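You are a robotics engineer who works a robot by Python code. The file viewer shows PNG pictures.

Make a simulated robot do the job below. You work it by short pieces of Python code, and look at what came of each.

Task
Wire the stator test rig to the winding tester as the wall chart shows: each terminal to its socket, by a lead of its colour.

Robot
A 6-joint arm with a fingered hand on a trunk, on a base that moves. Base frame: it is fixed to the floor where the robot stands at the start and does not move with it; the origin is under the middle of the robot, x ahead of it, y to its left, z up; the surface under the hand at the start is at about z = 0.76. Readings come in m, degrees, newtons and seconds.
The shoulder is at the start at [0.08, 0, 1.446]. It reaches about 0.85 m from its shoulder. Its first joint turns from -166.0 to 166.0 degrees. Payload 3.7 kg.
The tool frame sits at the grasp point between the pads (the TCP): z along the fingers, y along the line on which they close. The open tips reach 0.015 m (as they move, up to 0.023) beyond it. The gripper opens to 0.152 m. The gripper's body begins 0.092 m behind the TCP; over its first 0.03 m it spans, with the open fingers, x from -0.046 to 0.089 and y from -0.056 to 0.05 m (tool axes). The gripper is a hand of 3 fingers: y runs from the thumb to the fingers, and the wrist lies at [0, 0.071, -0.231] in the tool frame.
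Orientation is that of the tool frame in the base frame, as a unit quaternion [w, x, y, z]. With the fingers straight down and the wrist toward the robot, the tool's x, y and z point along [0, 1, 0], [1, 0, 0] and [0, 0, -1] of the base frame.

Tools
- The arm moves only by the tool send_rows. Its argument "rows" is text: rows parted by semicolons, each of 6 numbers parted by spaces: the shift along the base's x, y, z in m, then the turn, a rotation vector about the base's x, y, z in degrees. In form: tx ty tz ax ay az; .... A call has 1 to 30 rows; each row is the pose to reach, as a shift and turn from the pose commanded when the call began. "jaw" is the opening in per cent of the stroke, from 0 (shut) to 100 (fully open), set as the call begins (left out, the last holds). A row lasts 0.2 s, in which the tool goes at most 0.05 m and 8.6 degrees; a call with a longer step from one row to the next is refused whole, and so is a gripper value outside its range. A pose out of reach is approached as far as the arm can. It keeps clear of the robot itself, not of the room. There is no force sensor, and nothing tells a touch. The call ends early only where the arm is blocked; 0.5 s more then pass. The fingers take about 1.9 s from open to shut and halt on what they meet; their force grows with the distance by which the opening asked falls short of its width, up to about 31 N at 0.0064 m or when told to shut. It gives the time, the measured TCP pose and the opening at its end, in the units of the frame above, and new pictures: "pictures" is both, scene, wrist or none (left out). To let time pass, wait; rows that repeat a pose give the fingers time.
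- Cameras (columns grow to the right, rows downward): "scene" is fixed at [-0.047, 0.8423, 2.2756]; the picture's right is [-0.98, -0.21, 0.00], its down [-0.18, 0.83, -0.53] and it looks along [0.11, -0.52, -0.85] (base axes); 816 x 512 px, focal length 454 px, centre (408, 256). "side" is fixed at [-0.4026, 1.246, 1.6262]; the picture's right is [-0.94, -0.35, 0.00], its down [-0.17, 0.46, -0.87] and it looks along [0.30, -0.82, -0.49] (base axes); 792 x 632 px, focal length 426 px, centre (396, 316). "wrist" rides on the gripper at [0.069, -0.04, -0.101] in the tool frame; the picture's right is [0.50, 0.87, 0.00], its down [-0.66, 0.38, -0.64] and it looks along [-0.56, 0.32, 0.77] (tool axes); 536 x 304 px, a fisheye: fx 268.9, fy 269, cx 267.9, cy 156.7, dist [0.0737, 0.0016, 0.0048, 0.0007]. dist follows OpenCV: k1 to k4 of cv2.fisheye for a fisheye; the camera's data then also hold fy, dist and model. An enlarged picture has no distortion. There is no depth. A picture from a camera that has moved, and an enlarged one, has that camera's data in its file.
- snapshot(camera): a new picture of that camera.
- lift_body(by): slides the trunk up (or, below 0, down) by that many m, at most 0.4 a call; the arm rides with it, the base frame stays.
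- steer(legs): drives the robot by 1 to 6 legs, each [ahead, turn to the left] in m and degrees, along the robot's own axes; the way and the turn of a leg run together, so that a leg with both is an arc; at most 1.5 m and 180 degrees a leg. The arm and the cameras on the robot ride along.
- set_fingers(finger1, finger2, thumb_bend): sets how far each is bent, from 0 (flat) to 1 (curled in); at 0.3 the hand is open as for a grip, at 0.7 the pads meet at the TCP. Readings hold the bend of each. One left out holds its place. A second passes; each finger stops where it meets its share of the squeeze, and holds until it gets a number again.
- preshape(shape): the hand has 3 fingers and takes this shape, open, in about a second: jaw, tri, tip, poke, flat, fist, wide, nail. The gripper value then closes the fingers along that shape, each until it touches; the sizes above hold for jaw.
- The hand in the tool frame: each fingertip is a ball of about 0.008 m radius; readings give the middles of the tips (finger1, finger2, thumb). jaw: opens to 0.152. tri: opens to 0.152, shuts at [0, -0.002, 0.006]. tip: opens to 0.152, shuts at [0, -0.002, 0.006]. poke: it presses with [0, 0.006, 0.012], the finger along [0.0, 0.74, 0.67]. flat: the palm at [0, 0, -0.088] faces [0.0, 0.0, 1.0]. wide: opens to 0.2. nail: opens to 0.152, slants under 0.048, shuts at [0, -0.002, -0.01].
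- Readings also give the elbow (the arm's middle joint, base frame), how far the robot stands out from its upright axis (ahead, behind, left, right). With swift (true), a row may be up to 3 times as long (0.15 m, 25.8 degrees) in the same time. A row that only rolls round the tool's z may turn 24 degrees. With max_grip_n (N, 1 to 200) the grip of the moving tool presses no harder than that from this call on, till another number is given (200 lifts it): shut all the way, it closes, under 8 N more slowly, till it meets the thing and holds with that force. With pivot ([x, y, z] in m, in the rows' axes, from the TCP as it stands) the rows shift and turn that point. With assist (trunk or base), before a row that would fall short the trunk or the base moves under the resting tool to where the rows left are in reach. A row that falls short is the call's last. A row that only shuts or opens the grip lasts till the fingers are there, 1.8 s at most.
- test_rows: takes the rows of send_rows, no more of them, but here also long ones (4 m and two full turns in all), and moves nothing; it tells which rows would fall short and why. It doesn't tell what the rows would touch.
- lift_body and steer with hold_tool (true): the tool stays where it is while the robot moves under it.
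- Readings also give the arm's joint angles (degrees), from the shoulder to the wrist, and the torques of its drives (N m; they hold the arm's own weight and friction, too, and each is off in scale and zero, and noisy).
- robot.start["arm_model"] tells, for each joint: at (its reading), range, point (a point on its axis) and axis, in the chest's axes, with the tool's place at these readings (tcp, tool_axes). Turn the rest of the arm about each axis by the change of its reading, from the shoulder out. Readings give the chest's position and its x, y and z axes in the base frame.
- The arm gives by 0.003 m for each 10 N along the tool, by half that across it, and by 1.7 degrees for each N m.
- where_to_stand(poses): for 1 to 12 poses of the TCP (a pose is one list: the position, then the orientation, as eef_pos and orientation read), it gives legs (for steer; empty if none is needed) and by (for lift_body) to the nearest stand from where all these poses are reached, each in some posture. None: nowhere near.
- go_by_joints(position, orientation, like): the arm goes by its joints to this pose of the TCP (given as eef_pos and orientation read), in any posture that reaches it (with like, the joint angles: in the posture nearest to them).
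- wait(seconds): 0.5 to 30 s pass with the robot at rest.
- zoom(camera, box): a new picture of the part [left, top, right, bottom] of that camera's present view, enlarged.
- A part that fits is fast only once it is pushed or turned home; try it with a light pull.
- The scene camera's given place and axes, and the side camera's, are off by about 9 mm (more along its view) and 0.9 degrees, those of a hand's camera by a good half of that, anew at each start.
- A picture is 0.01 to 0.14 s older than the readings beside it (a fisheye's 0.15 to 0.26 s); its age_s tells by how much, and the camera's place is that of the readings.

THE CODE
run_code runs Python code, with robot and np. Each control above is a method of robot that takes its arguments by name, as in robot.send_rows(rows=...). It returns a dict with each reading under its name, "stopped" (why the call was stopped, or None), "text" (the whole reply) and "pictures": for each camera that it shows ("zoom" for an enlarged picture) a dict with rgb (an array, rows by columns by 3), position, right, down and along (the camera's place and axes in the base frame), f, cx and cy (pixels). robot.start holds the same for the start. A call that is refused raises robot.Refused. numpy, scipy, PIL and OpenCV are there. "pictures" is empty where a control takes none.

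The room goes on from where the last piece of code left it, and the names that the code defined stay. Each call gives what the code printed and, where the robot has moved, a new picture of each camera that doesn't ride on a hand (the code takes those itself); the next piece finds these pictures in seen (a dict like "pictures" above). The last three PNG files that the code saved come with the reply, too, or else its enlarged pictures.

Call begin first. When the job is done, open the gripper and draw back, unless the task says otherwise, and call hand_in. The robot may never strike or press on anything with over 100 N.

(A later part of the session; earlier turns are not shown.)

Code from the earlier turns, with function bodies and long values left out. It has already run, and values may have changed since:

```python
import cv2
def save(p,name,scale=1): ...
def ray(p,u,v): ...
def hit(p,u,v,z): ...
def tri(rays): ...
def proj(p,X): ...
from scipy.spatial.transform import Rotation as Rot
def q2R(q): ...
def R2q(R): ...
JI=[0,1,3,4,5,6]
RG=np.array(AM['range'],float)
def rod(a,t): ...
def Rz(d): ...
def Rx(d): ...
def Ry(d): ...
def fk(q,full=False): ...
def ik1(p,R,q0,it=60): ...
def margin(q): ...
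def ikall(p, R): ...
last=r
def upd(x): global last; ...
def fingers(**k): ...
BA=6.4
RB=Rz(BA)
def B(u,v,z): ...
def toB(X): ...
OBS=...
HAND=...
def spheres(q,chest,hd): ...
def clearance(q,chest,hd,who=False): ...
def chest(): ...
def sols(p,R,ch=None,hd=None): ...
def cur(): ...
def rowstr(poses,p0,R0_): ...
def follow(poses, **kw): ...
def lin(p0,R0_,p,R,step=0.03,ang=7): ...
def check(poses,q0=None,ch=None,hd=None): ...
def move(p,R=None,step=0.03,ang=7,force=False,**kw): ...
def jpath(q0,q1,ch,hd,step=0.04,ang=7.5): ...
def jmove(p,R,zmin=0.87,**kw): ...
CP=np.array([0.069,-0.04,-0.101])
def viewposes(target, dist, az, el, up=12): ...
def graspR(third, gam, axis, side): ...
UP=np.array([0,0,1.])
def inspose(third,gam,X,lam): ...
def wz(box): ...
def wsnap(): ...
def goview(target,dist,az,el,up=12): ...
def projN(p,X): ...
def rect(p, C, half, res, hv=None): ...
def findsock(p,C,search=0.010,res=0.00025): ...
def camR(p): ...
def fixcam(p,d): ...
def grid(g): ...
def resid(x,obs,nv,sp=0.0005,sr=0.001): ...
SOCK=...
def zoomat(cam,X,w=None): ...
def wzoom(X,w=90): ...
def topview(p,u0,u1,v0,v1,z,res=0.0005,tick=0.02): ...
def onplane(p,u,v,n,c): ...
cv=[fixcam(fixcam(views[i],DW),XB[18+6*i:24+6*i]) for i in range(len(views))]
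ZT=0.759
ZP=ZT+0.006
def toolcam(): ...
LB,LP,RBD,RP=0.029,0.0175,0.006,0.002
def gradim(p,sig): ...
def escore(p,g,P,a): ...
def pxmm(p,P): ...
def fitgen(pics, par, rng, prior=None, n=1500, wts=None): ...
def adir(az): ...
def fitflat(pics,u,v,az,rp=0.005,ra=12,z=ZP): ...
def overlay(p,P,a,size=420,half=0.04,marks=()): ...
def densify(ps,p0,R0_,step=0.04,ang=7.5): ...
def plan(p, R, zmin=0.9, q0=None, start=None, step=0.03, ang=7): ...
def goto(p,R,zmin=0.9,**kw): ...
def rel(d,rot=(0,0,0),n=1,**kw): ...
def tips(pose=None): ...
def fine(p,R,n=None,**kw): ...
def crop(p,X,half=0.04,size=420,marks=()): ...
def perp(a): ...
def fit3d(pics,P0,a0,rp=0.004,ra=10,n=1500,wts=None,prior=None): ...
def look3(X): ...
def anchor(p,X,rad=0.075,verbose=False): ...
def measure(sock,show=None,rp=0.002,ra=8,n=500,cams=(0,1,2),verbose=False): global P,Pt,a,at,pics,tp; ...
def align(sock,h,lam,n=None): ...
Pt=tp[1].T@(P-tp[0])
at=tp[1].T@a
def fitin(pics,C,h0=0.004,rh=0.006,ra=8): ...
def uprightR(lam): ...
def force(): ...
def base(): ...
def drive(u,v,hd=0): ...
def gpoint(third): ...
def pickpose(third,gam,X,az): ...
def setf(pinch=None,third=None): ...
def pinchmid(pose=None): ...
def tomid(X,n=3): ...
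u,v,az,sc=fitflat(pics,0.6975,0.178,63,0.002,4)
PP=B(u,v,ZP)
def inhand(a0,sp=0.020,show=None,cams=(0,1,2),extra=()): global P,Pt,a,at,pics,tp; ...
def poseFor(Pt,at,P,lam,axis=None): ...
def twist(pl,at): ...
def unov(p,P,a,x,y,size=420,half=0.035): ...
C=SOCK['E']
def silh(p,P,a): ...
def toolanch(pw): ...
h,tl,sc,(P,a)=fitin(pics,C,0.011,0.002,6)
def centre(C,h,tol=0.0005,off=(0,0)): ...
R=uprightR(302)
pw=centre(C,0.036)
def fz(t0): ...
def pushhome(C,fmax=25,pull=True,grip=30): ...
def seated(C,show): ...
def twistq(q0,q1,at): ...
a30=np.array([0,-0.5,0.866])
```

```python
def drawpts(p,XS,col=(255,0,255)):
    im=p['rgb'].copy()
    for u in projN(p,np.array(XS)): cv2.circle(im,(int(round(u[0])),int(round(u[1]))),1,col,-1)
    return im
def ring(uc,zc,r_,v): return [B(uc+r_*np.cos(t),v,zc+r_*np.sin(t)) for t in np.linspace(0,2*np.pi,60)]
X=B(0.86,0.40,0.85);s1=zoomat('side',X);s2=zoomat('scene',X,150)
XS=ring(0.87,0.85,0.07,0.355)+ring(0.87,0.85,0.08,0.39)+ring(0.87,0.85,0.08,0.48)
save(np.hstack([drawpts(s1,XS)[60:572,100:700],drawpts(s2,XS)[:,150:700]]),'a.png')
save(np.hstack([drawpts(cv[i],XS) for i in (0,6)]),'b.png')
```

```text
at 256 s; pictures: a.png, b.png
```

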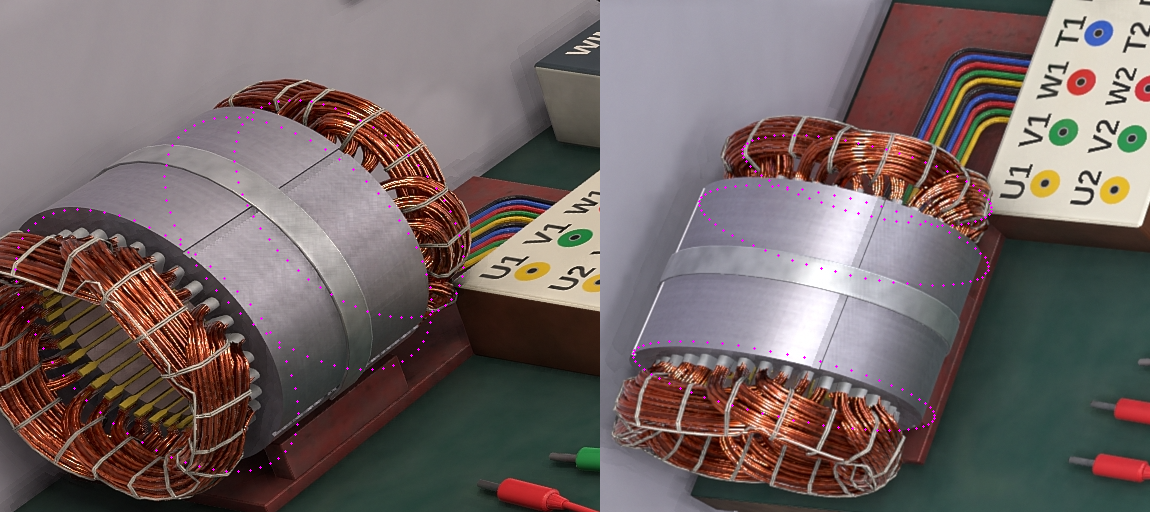

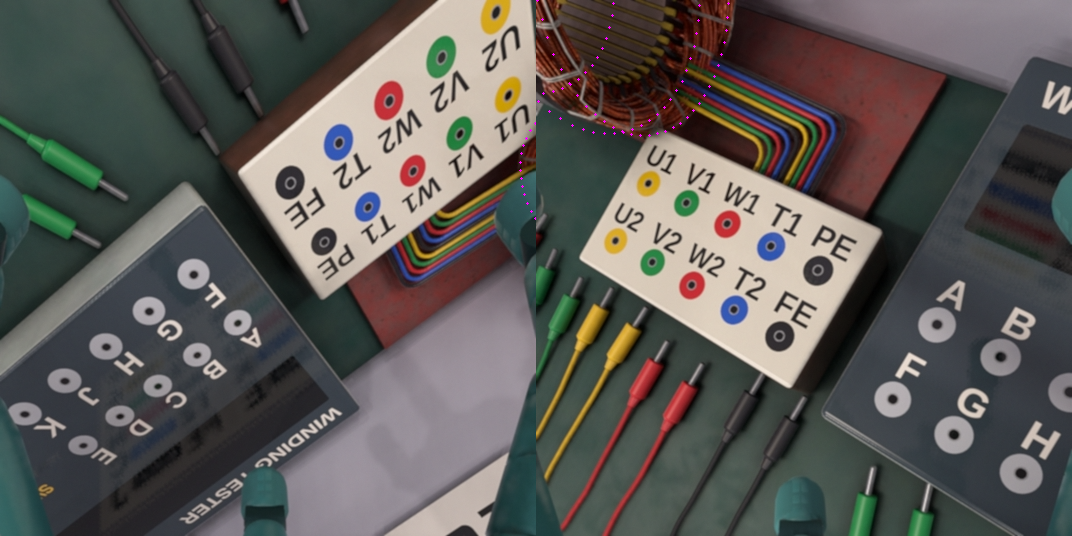

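```python
del OBS['stator'],OBS['stator2']
OBS['stator']=([0.825,0.35,0.7],[0.96,0.53,0.905]);OBS['stator2']=([0.845,0.35,0.7],[0.96,0.53,0.932])
DONE={'PE','E'}
def fingerpts(rt,az):
    t=(rt-0.007)/0.077;J=np.array([(rt+0.0045,0.005,0.010),(0.0208+t*0.06,-0.0143-t*0.003,0.0095),(0.042+t*0.027+0.012*t*(1-t),-0.039-t*0.009,0.011),(0.04,-0.087,0.011)])
    out=np.concatenate([np.linspace(J[i],J[i+1],6,endpoint=False) for i in range(3)]);c,s=np.cos(np.radians(az)),np.sin(np.radians(az))
    return np.c_[out[:,0]*c,out[:,0]*s,out[:,1]],out[:,2]
def fclear(p,R,rts,skip=()):
    Ps,rr=zip(*[fingerpts(r_,az) for r_,az in zip(rts,(30,150,270))]);Ps=np.concatenate(Ps);rr=np.concatenate(rr)
    Ps=np.r_[Ps,[h[0] for h in HAND[:2]]];rr=np.r_[rr,[h[1] for h in HAND[:2]]];W=p+Ps@R.T;Wb=W@RB;res=[]
    def cyl(dr,dz): return np.where((dr>0)&(dz>0),np.hypot(dr,dz),np.maximum(dr,dz))
    rad=np.hypot(Wb[:,0]-0.875,Wb[:,2]-0.852)
    res.append(((cyl(rad-0.072,0.347-Wb[:,1])-rr).min(),'winding'));res.append(((cyl(rad-0.081,0.388-Wb[:,1])-rr).min(),'core'))
    for n in ('table','tester','rig','wall'):
        lo,hi=OBS[n];res.append(((np.linalg.norm(np.maximum(0,np.maximum(np.array(lo)-Wb,Wb-np.array(hi))),axis=1)-rr).min(),n))
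    for k in DONE-set(skip):
        C=SOCK[k];d=np.linalg.norm((W-C)[:,:2],axis=1);res.append((min((cyl(d-0.006,W[:,2]-C[2]-0.03)-rr).min(),(cyl(d-0.0035,W[:,2]-C[2]-0.039)-rr).min()),k))
    d,n=min(res);return round(float(d)*1000,1),n
THIRD='thumb'
def nominal(g=26,sp=0.021):
    T=Rz(0 if THIRD=='thumb' else 120);a_=T@np.array([0,-np.sin(np.radians(g)),np.cos(np.radians(g))]);s=T@np.array([0,np.cos(np.radians(g)),np.sin(np.radians(g))])
    return T@np.array([0,0.0063,0.008])+s*0.005+a_*sp,a_
def rts(pinch,third): return [pinch,pinch,third] if THIRD=='thumb' else [third,pinch,pinch]
def survey(k,ch=None,hd=BA,PtA=None):
    if ch is None: ch,hd=chest()
    Pn,an=PtA or nominal()
    for lam in range(210,331,15):
        p,R=poseFor(Pn,an,SOCK[k]+UP*0.008,lam);q=sols(p+UP*0.03,R,ch,hd);R2=uprightR(lam);p2=SOCK[k]+UP*0.029;q2=sols(p2+UP*0.03,R2,ch,hd)
        f=lambda q:'-' if not q else '%d(j4 %d)'%(margin(q[0]),q[0][3])
        print(k,lam,'obl',fclear(p,R,rts(0.019,0.018),[k]),f(q),'| up',fclear(p2,R2,[0.02]*3,[k]),f(q2))
survey('U1',B(0.178,0.2,1.32));survey('B',B(0.178,0.2,1.32))
```

```text
U1 210 obl (9.2, 'rig') - | up (4.0, 'core') -
U1 225 obl (9.2, 'rig') - | up (12.0, 'winding') -
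U1 240 obl (9.2, 'rig') 2(j4 63) | up (4.6, 'winding') -
U1 255 obl (9.2, 'rig') 8(j4 58) | up (-7.9, 'winding') -
U1 270 obl (7.0, 'winding') 14(j4 52) | up (-19.5, 'winding') 15(j4 17)
U1 285 obl (1.7, 'winding') 22(j4 44) | up (-21.5, 'winding') 20(j4 40)
U1 300 obl (-7.1, 'winding') 31(j4 33) | up (-12.4, 'winding') 25(j4 52)
U1 315 obl (-17.3, 'winding') - | up (-1.9, 'winding') 31(j4 60)
U1 330 obl (-13.1, 'winding') - | up (4.0, 'core') 37(j4 67)
B 210 obl (9.2, 'tester') - | up (14.1, 'tester') -
B 225 obl (9.2, 'tester') 4(j4 63) | up (14.1, 'tester') -
B 240 obl (9.2, 'tester') 10(j4 57) | up (14.1, 'tester') 15(j4 23)
B 255 obl (9.2, 'tester') 17(j4 50) | up (14.1, 'tester') 16(j4 42)
B 270 obl (9.2, 'tester') 25(j4 42) | up (14.1, 'tester') 21(j4 53)
B 285 obl (9.2, 'tester') 28(j4 30) | up (14.1, 'tester') 27(j4 61)
B 300 obl (9.2, 'tester') - | up (14.1, 'tester') 33(j4 68)
B 315 obl (9.2, 'tester') - | up (14.1, 'tester') 28(j4 73)
B 330 obl (9.2, 'tester') - | up (14.1, 'tester') 12(j4 76)
at 256 s; pictures: none, as the robot has not moved
```

```python
p,R=cur();move(B(0.60,-0.015,1.0),R)
drive(0.178,0.19)
upd(robot.lift_body(by=1.32-last['chest position'][2]));print(last['chest position'],toB(cur()[0]))
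s1=zoomat('side',B(0.68,0.33,0.765));s2=zoomat('scene',B(0.68,0.33,0.765))
u,v,az,sc=fitflat([s1,s2],0.6945,0.319,0);print(u,v,az,sc)
def hover(u,v,az,gam=30,sp=0.021,dist=0.05,azh=None,zmin=0.9):
    global X,PP
    azh=az if azh is None else azh
    PP=B(u,v,ZP);X=PP-adir(az)*sp;X[2]=ZT+0.0105
    p,R=pickpose(THIRD,gam,X,azh);ck=sols(p,R)
    d=R@(CP-gpoint(THIRD));d/=np.linalg.norm(d);d=d*0.6+UP*0.5-adir(azh)*0.1
    goto(p+d*dist+UP*0.04,R,zmin);move(p+d*dist,R)
    print('hover q',last['joint angles'],[q.round() for q in ck])
setf(0.56,0.56);setf(0.635,0.6)
hover(u,v,az,dist=0.035);upd(robot.wait(seconds=0.5));print(last['bend'],last['fingertips'])
pw=wzoom(PP,110);r_=fitflat([pw],u,v,az,0.003,5);print(r_)
save(np.hstack([overlay(p,PP,adir(az),420,0.05) for p in [pw,zoomat('side',X),zoomat('scene',X)]]),'a.png')
```

```text
Traceback (most recent call last):
  File "code56", line 1, in <module>
    p,R=cur();move(B(0.60,-0.015,1.0),R)
              ~~~~^^^^^^^^^^^^^^^^^^^^^^
  File "code10", line 56, in move
    if not c['ok'] and not force: raise Exception('move refused '+str(c))
                                  ^^^^^^^^^^^^^^^^^^^^^^^^^^^^^^^^^^^^^^^
Exception: move refused {'ok': np.False_, 'margin': np.float64(-6.4), 'clear': (0.09429094135828843, 'wall', 1), 'jump': 10, 'q': array([  12.1,   17.5,    0. ,  125.9,   47. , -121.4,  137.3])}
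at 256 s; pictures: none, as the robot has not moved
```

```python
def goj(q1,zmin=0.93):
    ch,hd=chest();ps=jpath(np.array(last['joint angles']),np.array(q1,float),ch,hd);ck=check(ps);lo=min(x[0][2] for x in ps)
    if not(ck['margin']>0.5 and ck['clear'][0]>0.02) or lo<min(zmin,cur()[0][2]-0.003): raise Exception('goj refused %s %.3f'%(ck,lo))
    ps=densify(ps,*cur(),0.045,8.3);return follow(ps)
QT=np.array([0,8,0,118,0,-70,0.])
print(toB(chest()[0]+Rz(chest()[1])@fk(QT)[0]),last['joint angles'])
goj(QT);print(last['joint angles'],toB(cur()[0]))
drive(0.178,0.19)
upd(robot.lift_body(by=1.32-last['chest position'][2]));print(last['chest position'],toB(cur()[0]))
s1=zoomat('side',B(0.68,0.33,0.765));s2=zoomat('scene',B(0.68,0.33,0.765))
u,v,az,sc=fitflat([s1,s2],0.6945,0.319,0);print(u,v,az,sc)
def hover(u,v,az,gam=30,sp=0.021,dist=0.035,azh=None,zmin=0.9):
    global X,PP
    azh=az if azh is None else azh
    PP=B(u,v,ZP);X=PP-adir(az)*sp;X[2]=ZT+0.0105
    p,R=pickpose(THIRD,gam,X,azh);ck=sols(p,R)
    d=R@(CP-gpoint(THIRD));d/=np.linalg.norm(d);d=d*0.6+UP*0.5-adir(azh)*0.1
    goto(p+d*dist+UP*0.04,R,zmin);move(p+d*dist,R)
    print('hover q',last['joint angles'],[q.round() for q in ck])
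setf(0.56,0.56);setf(0.635,0.6)
hover(u,v,az);upd(robot.wait(seconds=0.5));print(last['bend'],last['fingertips'])
pw=wzoom(PP,110);r_=fitflat([pw],u,v,az,0.003,5);print(r_)
save(np.hstack([overlay(p,PP,adir(az),420,0.05) for p in [pw,zoomat('side',X),zoomat('scene',X)]]),'a.png')
```

```text
[ 0.807  -0.0172  1.1029] [7.2, 39.5, 0.0, 69.8, 37.7, -93.3, 116.7]
[-0.4, 8.1, 0.0, 118.3, -0.3, -70.6, 0.2] [ 0.8077 -0.0162  1.1038]
base [0.1747 0.1878 2.7   ]
[0.1536, 0.2079, 1.319] [0.8062 0.22   1.0676]
0.6939251282336053 0.31886816976278426 -3.246582057336945 0.6298281303517058
hover q [-35.5, -10.2, 0.0, 83.3, -120.0, -49.2, -57.6] [array([ -35.,   -5.,    0.,   70., -126.,  -53.,  -48.]), array([-35.,  -5.,   0.,  70.,  54.,  53., 132.])]
[0.63, 0.63, 0.6] [[0.019, 0.0106, 0.0061], [-0.0193, 0.0103, 0.0061], [-0.0001, -0.0265, 0.0058]]
(np.float64(0.691896264756507), np.float64(0.3194231746320948), np.float64(-2.8331049624223685), np.float64(0.5389958658200188))
at 282 s; pictures: scene, side, a.png
```

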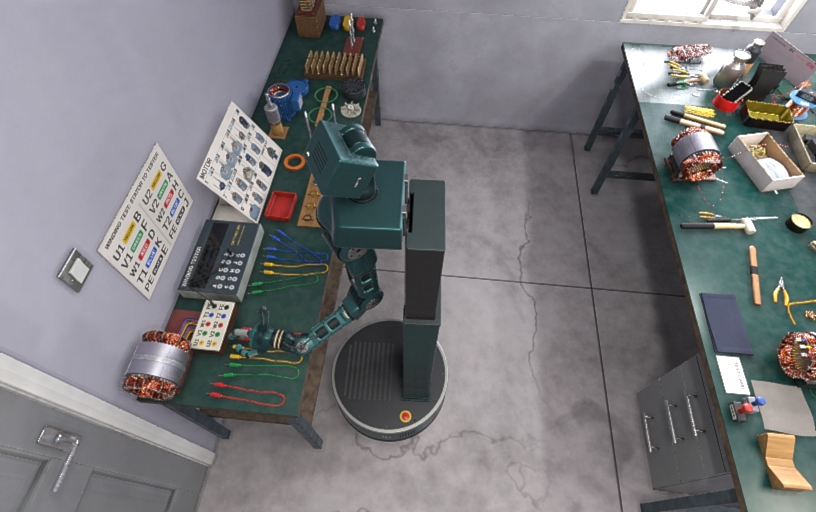

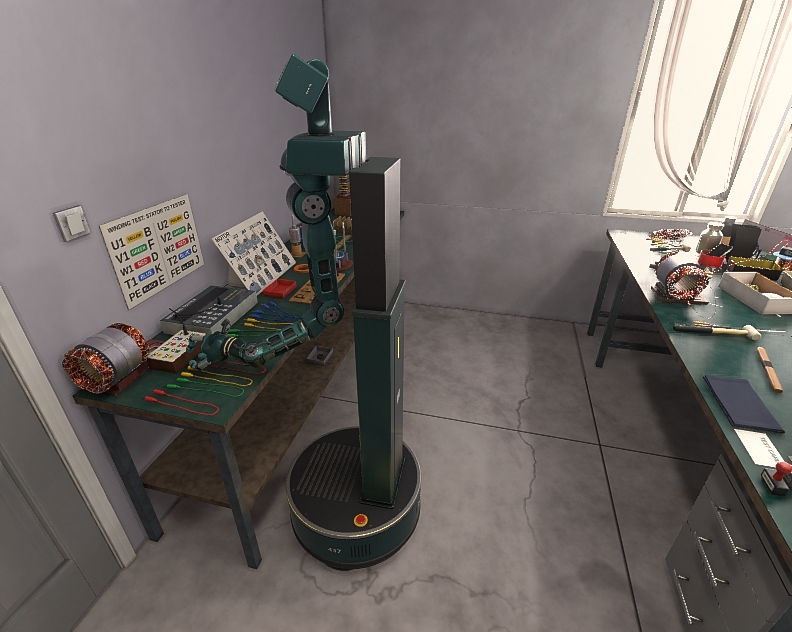

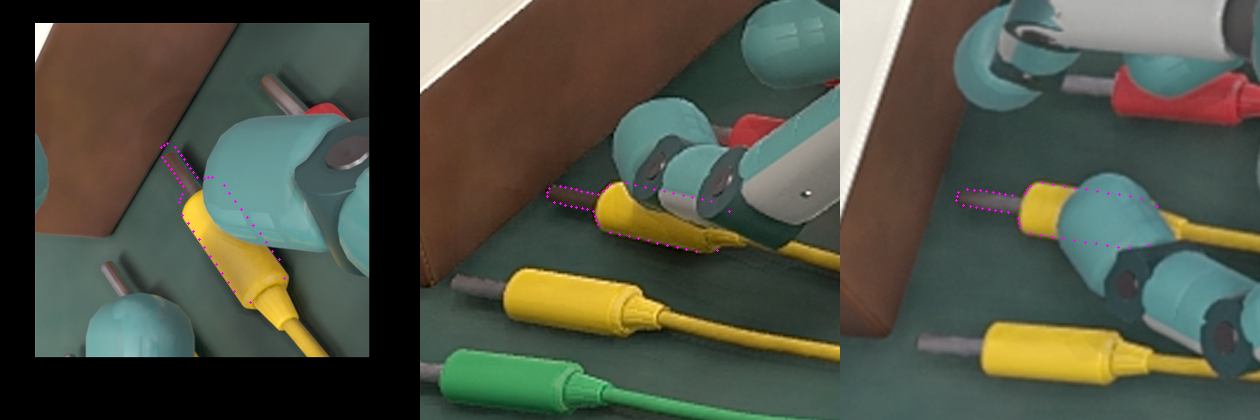

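```python
def grab(u,v,az,sp=0.021,grip=22,show='a.png',back=0.008,lift=0.04,via=None):
    global X,PP
    PP=B(u,v,ZP);X=PP-adir(az)*sp;X[2]=ZT+0.0105
    tomid(X+UP*0.014+(0 if via is None else via));tomid(X+UP*0.003,2);upd(robot.wait(seconds=0.5));e=X-np.mean([pinchmid(),pinchmid(cur())],0);print('at',(toB(-e)*1000).round(1))
    z0=wzoom(PP,110)
    rel(e*np.array([0.7,0.7,1])+[0,0,-0.0025],n=2,max_grip_n=grip);setf(0.72);upd(robot.wait(seconds=0.5));print(last['bend'],last['fingertips'])
    rel(UP*0.012-adir(az)*back,n=3);rel(UP*(lift-0.012),n=3);upd(robot.wait(seconds=0.5));print(last['bend'],last['fingertips'])
    inhand(adir(az),sp,show,extra=[overlay(z0,PP,adir(az),300,0.035)])
grab(0.693,0.319,-3);save(zoomat('side',X+UP*0.02-adir(0)*0.05),'b.png')
```

```text
at [ 1.8  0.1 10. ]
[0.72, 0.69, 0.6] [[0.007, 0.0041, 0.0012], [-0.0081, 0.0059, 0.0077], [-0.0001, -0.0265, 0.0058]]
[0.62, 0.73, 0.6] [[0.0181, 0.011, 0.0083], [-0.0011, 0.0011, 0.0035], [-0.0001, -0.0265, 0.0058]]
inhand sc 0.20 gamma 32.3 sp 19.7 off 5.9 [ 0.0079 -0.0012  0.0251] [ 0.2097 -0.4918  0.8451]
at 291 s; pictures: scene, side, a.png, b.png
```

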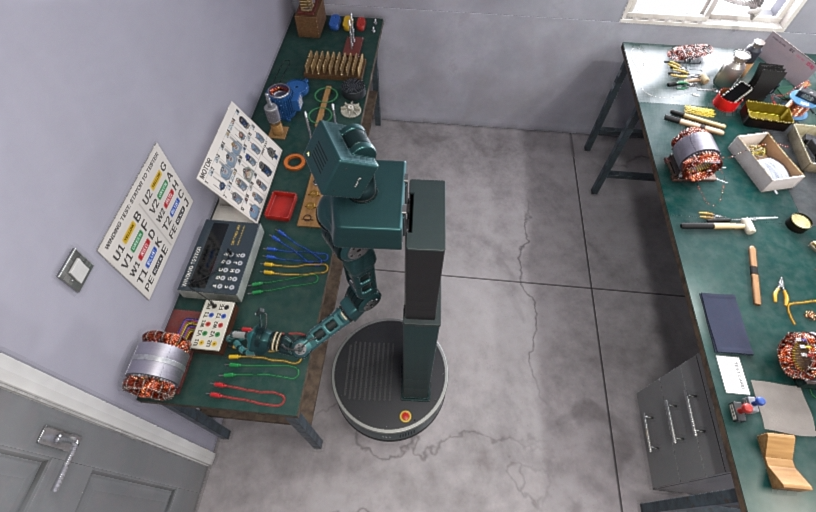

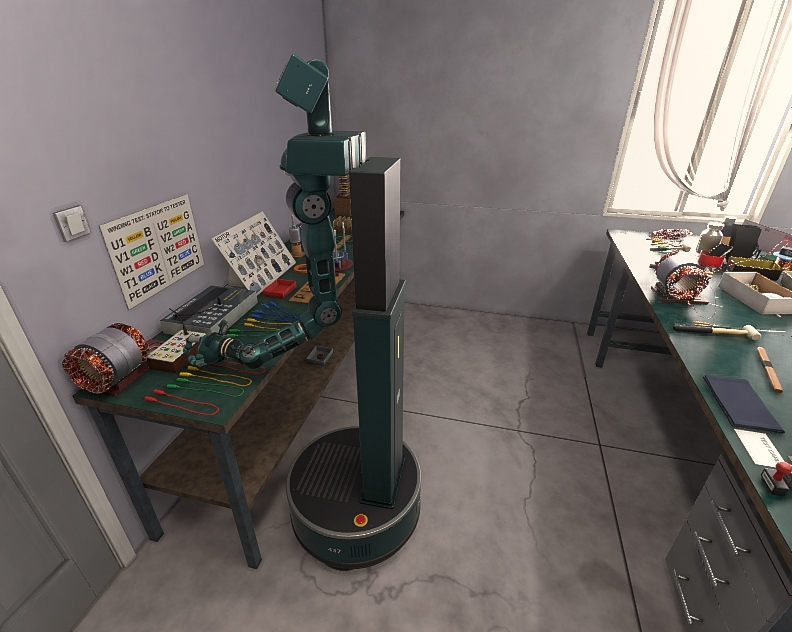

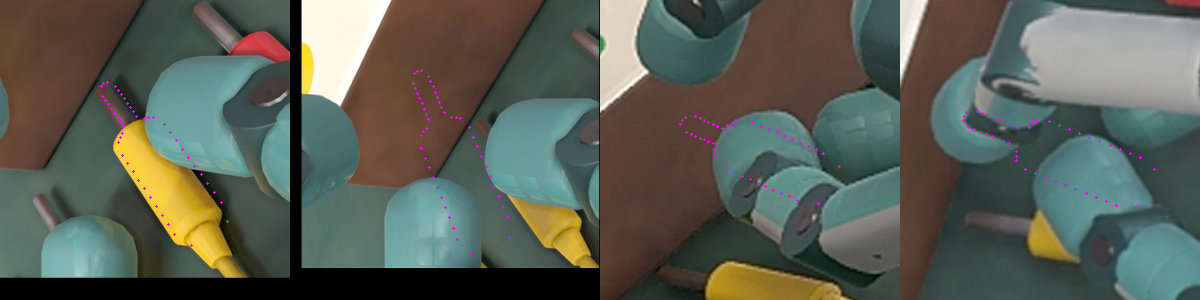

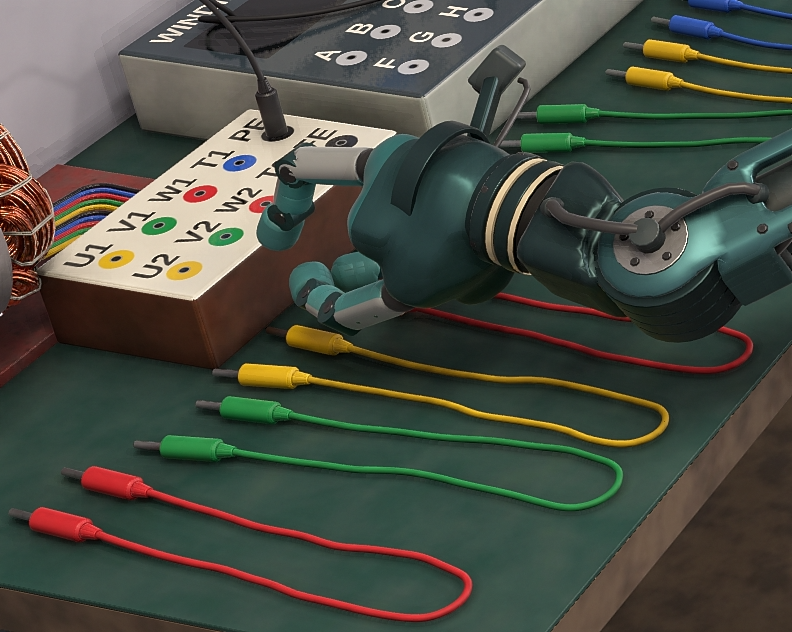

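```python
rel(UP*0.04,n=2)
def findplug(u,v,az,rp=0.005,ra=12,show=None):
    Xc=B(u,v,ZP);ps=[zoomat('side',Xc),zoomat('scene',Xc)];r_=fitflat(ps,u,v,az,rp,ra);print('plug',np.round(r_,4))
    if show: save(np.hstack([overlay(p,B(r_[0],r_[1],ZP),adir(r_[2]),400,0.06) for p in ps]),show)
    return r_[:3]
setf(0.56,0.56);setf(0.65,0.6);upd(robot.wait(seconds=1));print(last['bend'],last['fingertips'])
hover(0.682,0.253,0);upd(robot.wait(seconds=0.5))
pw=wzoom(PP,130);r_=fitflat([pw],0.682,0.253,0,0.004,8);print(r_)
u,v,az=findplug(*r_[:3],0.003,5)
save(np.hstack([overlay(p,B(u,v,ZP),adir(az),420,0.05) for p in [pw,zoomat('side',X),zoomat('scene',X)]]),'a.png')
```

```text
[0.65, 0.65, 0.6] [[0.0161, 0.0091, 0.006], [-0.0164, 0.0093, 0.006], [0.0006, -0.027, 0.0059]]
!! None ["out of reach, approached as far as the arm can: row 5 (row 5: the arm would meet the robot's body; short by 0.013 m and 1.0 degrees)"]
hover q [-15.7, -18.3, 0.0, 89.2, -146.5, -34.6, -31.9] [array([ -17.,  -13.,    0.,   78., -150.,  -40.,  -28.]), array([-17., -13.,   0.,  78.,  30.,  40., 152.])]
(np.float64(0.6805949563001058), np.float64(0.2543473812035585), np.float64(0.06289722644356094), np.float64(0.40024695612494765))
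plug [ 0.6812  0.2533 -0.312   0.5826]
at 298 s; pictures: scene, side, a.png
```

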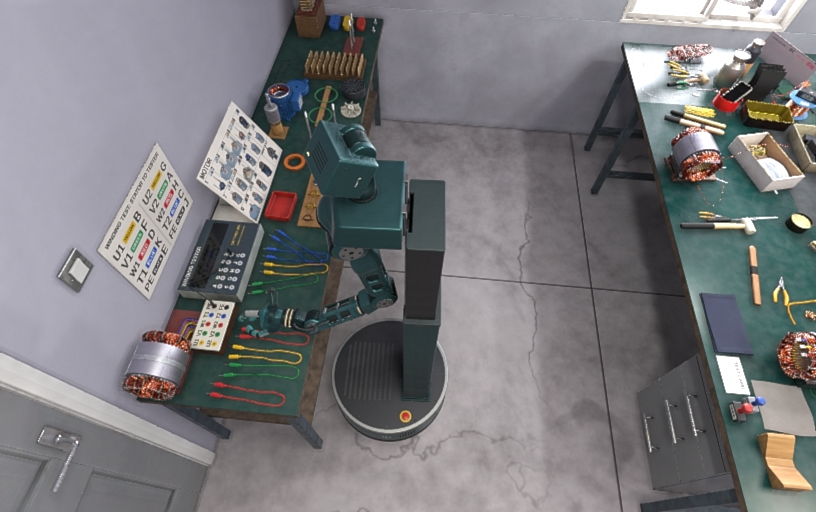

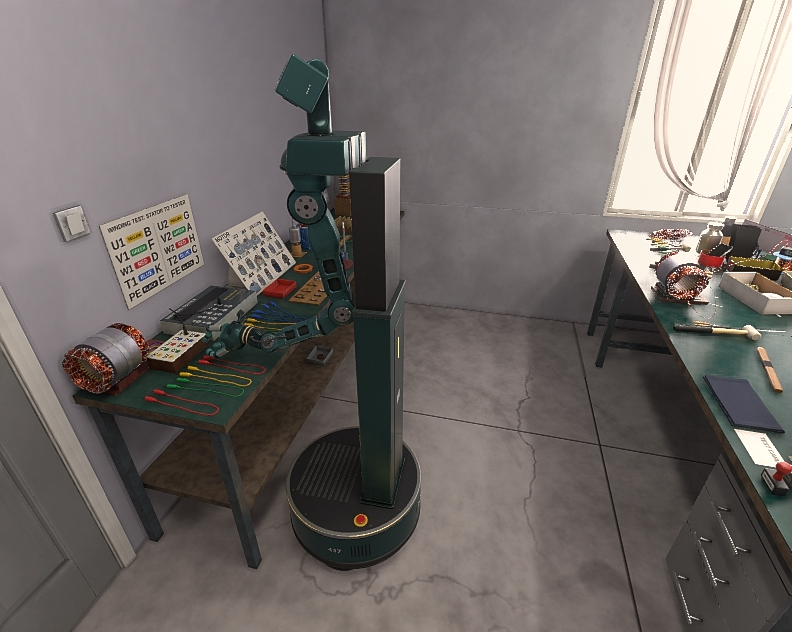

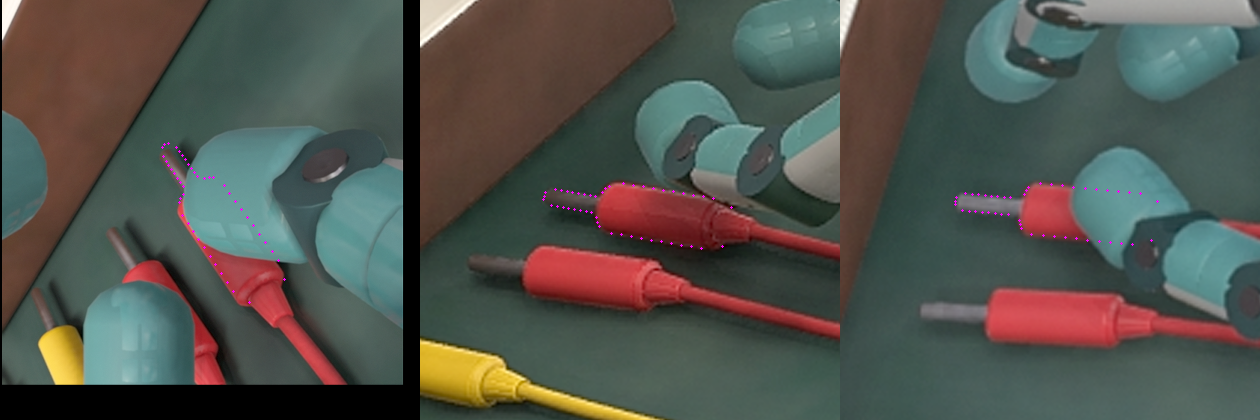

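```python
def grab(u,v,az,sp=0.021,grip=22,show='a.png',back=0.005,lift=0.04,side=0.0,via=None,azh=None):
    # side: shift of the hand to the left (m) on the way down
    global X,PP
    azh=az if azh is None else azh
    PP=B(u,v,ZP);X=PP-adir(az)*sp;X[2]=ZT+0.0105;Y=X+adir(az+90)*side
    tomid(Y+UP*0.014+(0 if via is None else via));tomid(Y+UP*0.002,3);upd(robot.wait(seconds=0.5));e=X-np.mean([pinchmid(),pinchmid(cur())],0);print('at',(toB(-e)*1000).round(1))
    if e[2]<-0.0045:
        rel(UP*0.006);save(np.hstack([overlay(p,PP,adir(az),400,0.05) for p in [wzoom(PP,130),zoomat('side',X),zoomat('scene',X)]]),show);raise Exception('stopped high')
    z0=wzoom(PP,110)
    rel(e*np.array([0.7,0.7,1])+[0,0,-0.002],n=2,max_grip_n=grip);setf(0.715);upd(robot.wait(seconds=0.5));print(last['bend'],last['fingertips'])
    rel(UP*0.012-adir(az)*back,n=3);rel(UP*(lift-0.012),n=3);upd(robot.wait(seconds=0.5));print(last['bend'],last['fingertips'])
    inhand(adir(azh),sp,show,extra=[overlay(z0,PP,adir(az),300,0.035)])
grab(u,v,az,side=-0.0025,back=0.0,lift=0.03);save(zoomat('side',X+UP*0.02-adir(0)*0.05),'b.png')
```

```text
at [-0.  -1.8  6.6]
Traceback (most recent call last):
  File "code60", line 13, in <module>
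    grab(u,v,az,side=-0.0025,back=0.0,lift=0.03);save(zoomat('side',X+UP*0.02-adir(0)*0.05),'b.png')
    ~~~~^^^^^^^^^^^^^^^^^^^^^^^^^^^^^^^^^^^^^^^^
  File "code60", line 8, in grab
    rel(UP*0.006);save(np.hstack([overlay(p,PP,adir(az),400,0.05) for p in [wzoom(PP,130),zoomat('side',X),zoomat('scene',X)]]),show);raise Exception('stopped high')
                                                                                                                                      ^^^^^^^^^^^^^^^^^^^^^^^^^^^^^^^
Exception: stopped high
at 303 s; pictures: scene, side, a.png
```

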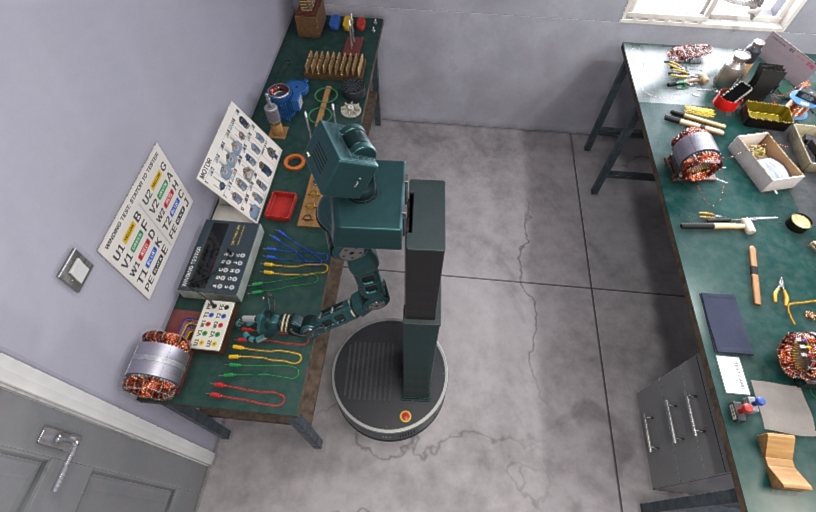

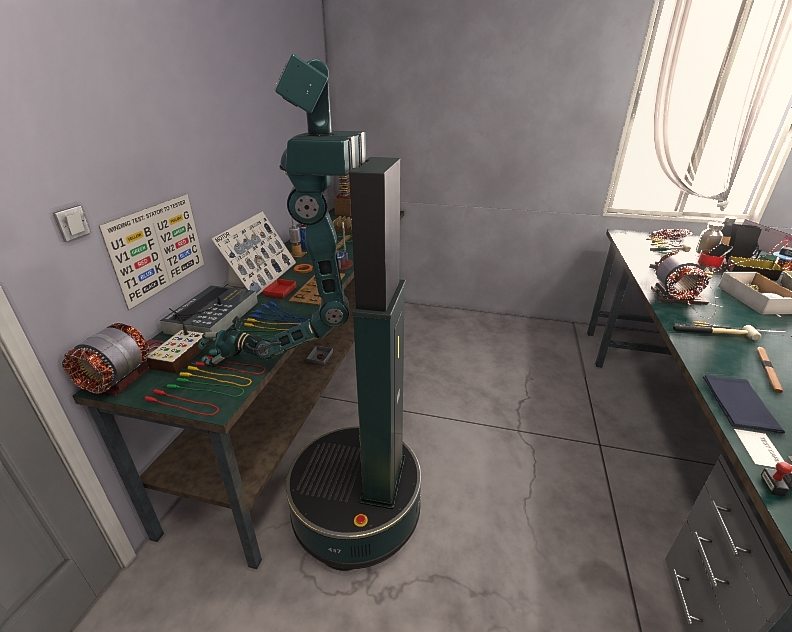

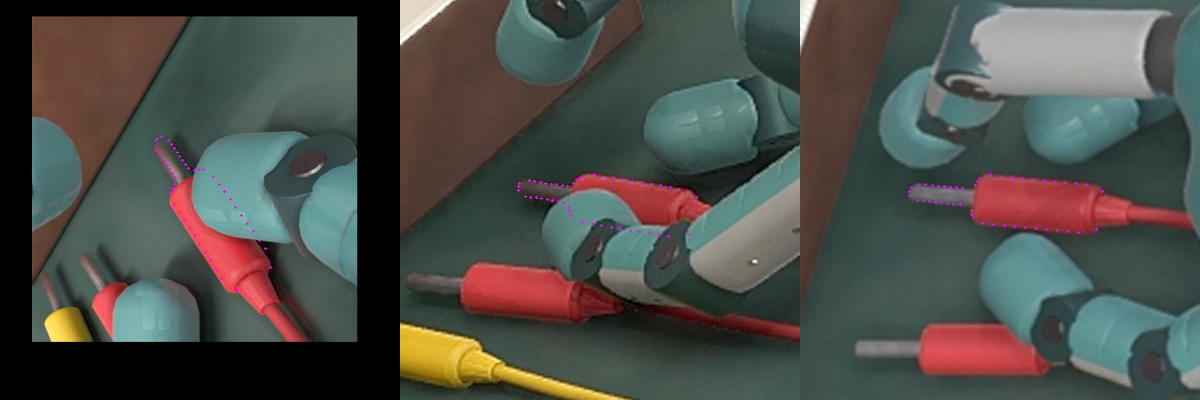

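```python
for i in range(5):
    upd(robot.wait(seconds=0.5));e=np.mean([pinchmid(),pinchmid(cur())],0)-X;print((toB(e)*1000).round(1),last['joint torques'],np.degrees(np.arcsin(toolcam()[1][2,2])).round(2))
    if i<4: rel([0,0,-0.002])
save(zoomat('side',B(0.52,0.25,0.79)),'b.png')
```

```text
[ 0.2 -1.1  9.4] [0.84, 2.49, -0.06, 6.78, -0.25, -0.65, 0.04] -29.95
[-0.3 -1.1  7. ] [0.84, 2.27, -0.17, 6.88, -0.27, -0.63, 0.05] -29.96
[-0.2 -1.5  5.1] [0.86, 2.21, -0.13, 6.79, -0.26, -0.64, 0.05] -29.99
[ 0.8 -2.8  3.2] [0.76, 2.06, -0.1, 6.55, -0.21, -0.62, 0.02] -30.04
[ 0.8 -1.7  2.8] [0.97, 2.26, -0.19, 6.45, -0.24, -0.59, 0.03] -29.98
at 307 s; pictures: scene, side, b.png
```

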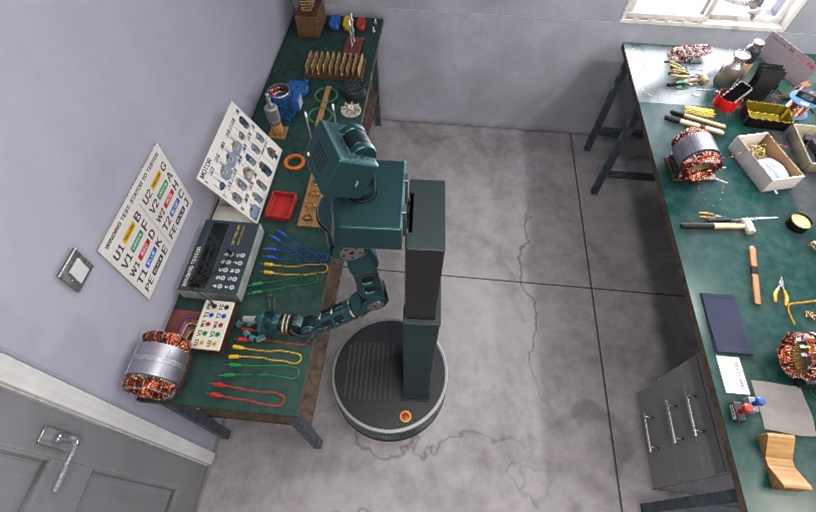

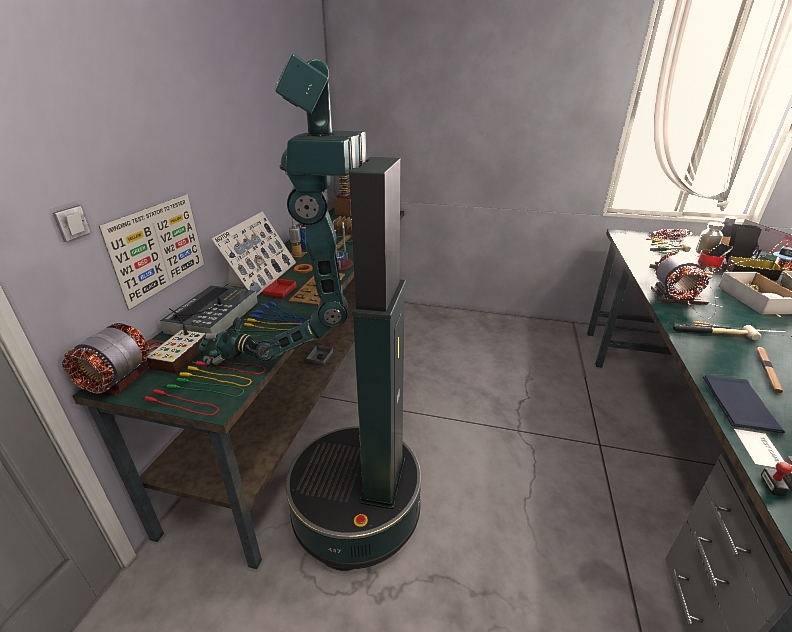

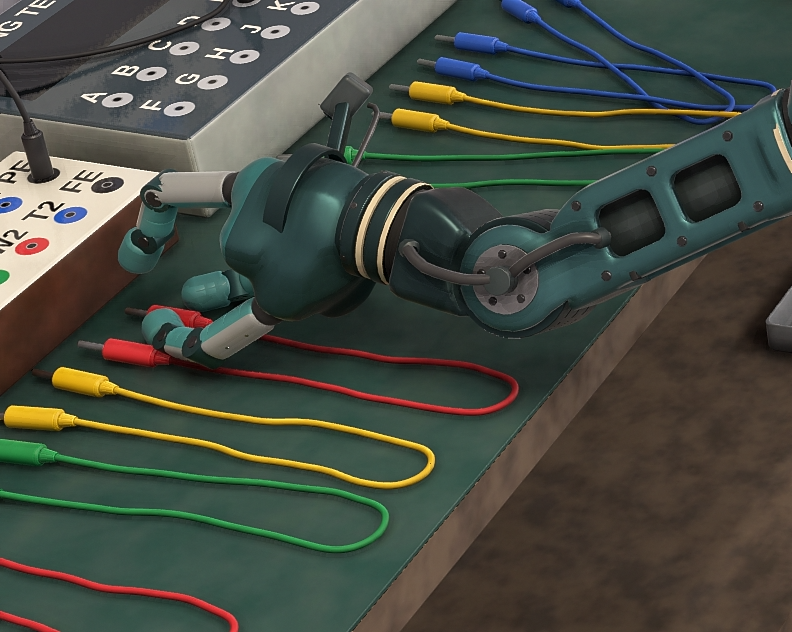

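```python
def grab2(az,sp=0.021,grip=22,show='a.png',back=0.005,lift=0.04,azh=None):
    azh=az if azh is None else azh
    upd(robot.wait(seconds=0.5));e=X-np.mean([pinchmid(),pinchmid(cur())],0);z0=wzoom(PP,110)
    rel(e*np.array([0.7,0.7,1])+[0,0,-0.002],n=2,max_grip_n=grip);upd(robot.wait(seconds=0.5));print('down',(toB(pinchmid()-X)*1000).round(1))
    setf(0.715);upd(robot.wait(seconds=0.5));print(last['bend'],last['fingertips'],(toB(pinchmid()-X)*1000).round(1))
    rel(UP*0.012-adir(az)*back,n=3);rel(UP*(lift-0.012),n=3);upd(robot.wait(seconds=0.5));print(last['bend'],last['fingertips'])
    inhand(adir(azh),sp,show,extra=[overlay(z0,PP,adir(az),300,0.035)])
grab2(az,back=0,lift=0.03)
```

```text
down [ 0.4  2.1 -2.3]
[0.68, 0.66, 0.6] [[0.0102, 0.0067, 0.0076], [-0.0123, 0.0066, 0.0083], [0.0006, -0.027, 0.0059]] [ 3.9  1.8 -0.6]
[0.68, 0.66, 0.6] [[0.01, 0.0061, 0.0071], [-0.0129, 0.0071, 0.0098], [0.0006, -0.027, 0.0059]]
inhand sc 0.58 gamma 29.4 sp 18.8 off 4.1 [-0.0012  0.0009  0.0268] [-0.0002 -0.4905  0.8714]
at 313 s; pictures: scene, side, a.png
```

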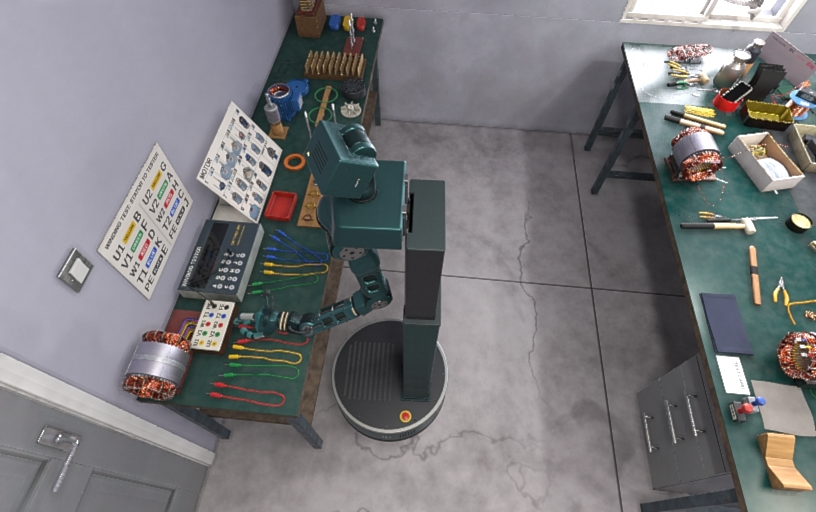

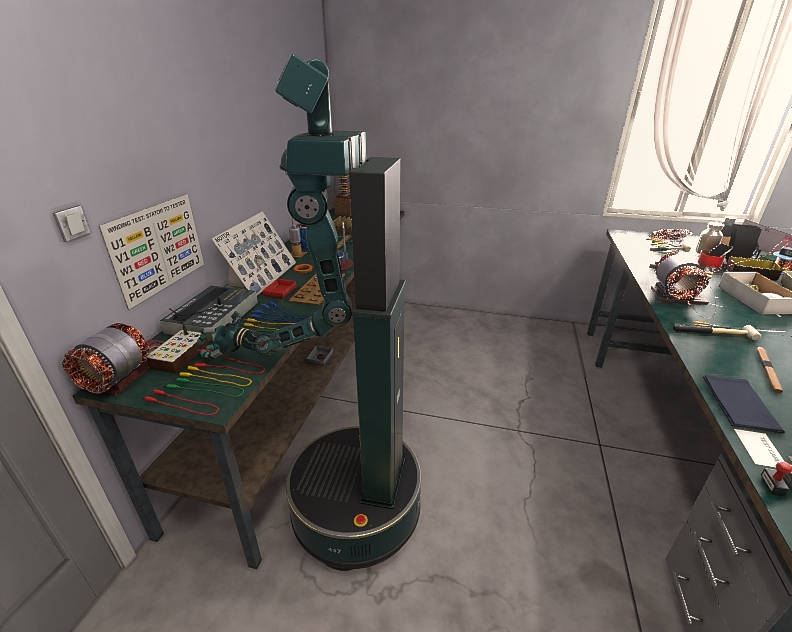

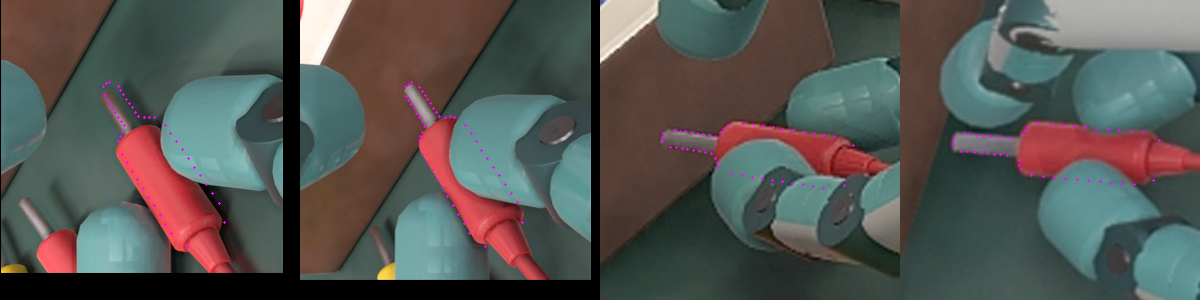

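```python
_margin0=margin
def margin(q):
    m=min(min(q[i]-RG[i,0],RG[i,1]-q[i]) for i in JI)
    return min(m,q[1]+18.5+max(0,abs(q[0])-30)*0.5,q[3]-20)
def plancarry(p,R,zc=0.885,step=0.02,ang=6):
    # lift while starting to turn; cross at height zc
    ch,hd=chest();q0=np.array(last['joint angles']);p0,R0_=cur();res=[];good=[]
    for q1 in sols(p,R):
        ps=jpath(q0,q1,ch,hd,0.02,4);n=len(ps)
        for ors in ([x[1] for x in ps],[x[1] for x in lin(p0,R0_,p0,R,1,4)]):
          n=len(ors)
          for f in (0.2,0.1,0.35):
            c=[]
            for i,Ri in enumerate(ors):
                t=(i+1)/n;z=p0[2]+(zc-p0[2])*min(1,t/f) if p0[2]<zc else p0[2]+(max(zc,p[2])-p0[2])*t
                s=max(0,(t-f*0.8)/(1-f*0.8));c.append((np.r_[(p0+(p-p0)*s)[:2],z],Ri))
            c=densify(c+[(p,R)],p0,R0_,step,ang);ck=check(c,q0);res.append(ck)
            if ck['ok'] and ck['margin']>1 and ck['jump']<25: good.append((abs(twist(c,at)),c,ck));break
    if not good: raise Exception('no carry %s'%res)
    tw,c,ck=min(good,key=lambda x:x[0]);print('carry twist %.0f'%twist(c,at),ck);return c
survey('W1',PtA=(Pt,at))
setf(None,0.64)
p,R=poseFor(Pt,at,SOCK['W1']+UP*(LP+0.016),255)
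follow(plancarry(p,R))
measure('W1','a.png',rp=0.003,ra=10,n=1000);print(last['fingertips']);save(zoomat('side',B(0.72,0.25,0.84),150),'b.png')
```

```text
W1 210 obl (5.7, 'rig') - | up (14.2, 'rig') -
W1 225 obl (5.7, 'rig') - | up (14.2, 'rig') -
W1 240 obl (5.7, 'rig') 4(j4 68) | up (14.2, 'rig') -
W1 255 obl (4.4, 'PE') 9(j4 61) | up (14.2, 'rig') -
W1 270 obl (-11.2, 'PE') 16(j4 53) | up (14.2, 'rig') 14(j4 39)
W1 285 obl (2.2, 'PE') 23(j4 43) | up (14.2, 'rig') 19(j4 51)
W1 300 obl (5.7, 'rig') 9(j4 29) | up (14.2, 'rig') 25(j4 60)
W1 315 obl (5.7, 'rig') - | up (14.2, 'rig') 32(j4 67)
W1 330 obl (5.7, 'rig') - | up (14.2, 'rig') 33(j4 72)
carry twist 49 {'ok': np.True_, 'margin': np.float64(3.1), 'clear': (0.06258147733216662, 'table', 0), 'jump': 8, 'q': array([   1.8,   40.7,    0. ,   60.9,  -10.5, -104.3,  -76.4])}
W1 tip [ 0.4 -1.2 15.1] tilt [ 0.6 -3.7] sc 0.49 moved 1.9mm 3.8deg [2, 8, 6] [0.68, 0.66, 0.64]
[[0.009, 0.0047, 0.0071], [-0.0129, 0.0071, 0.0098], [0.0005, -0.0198, 0.0065]]
at 324 s; pictures: scene, side, a.png, b.png
```

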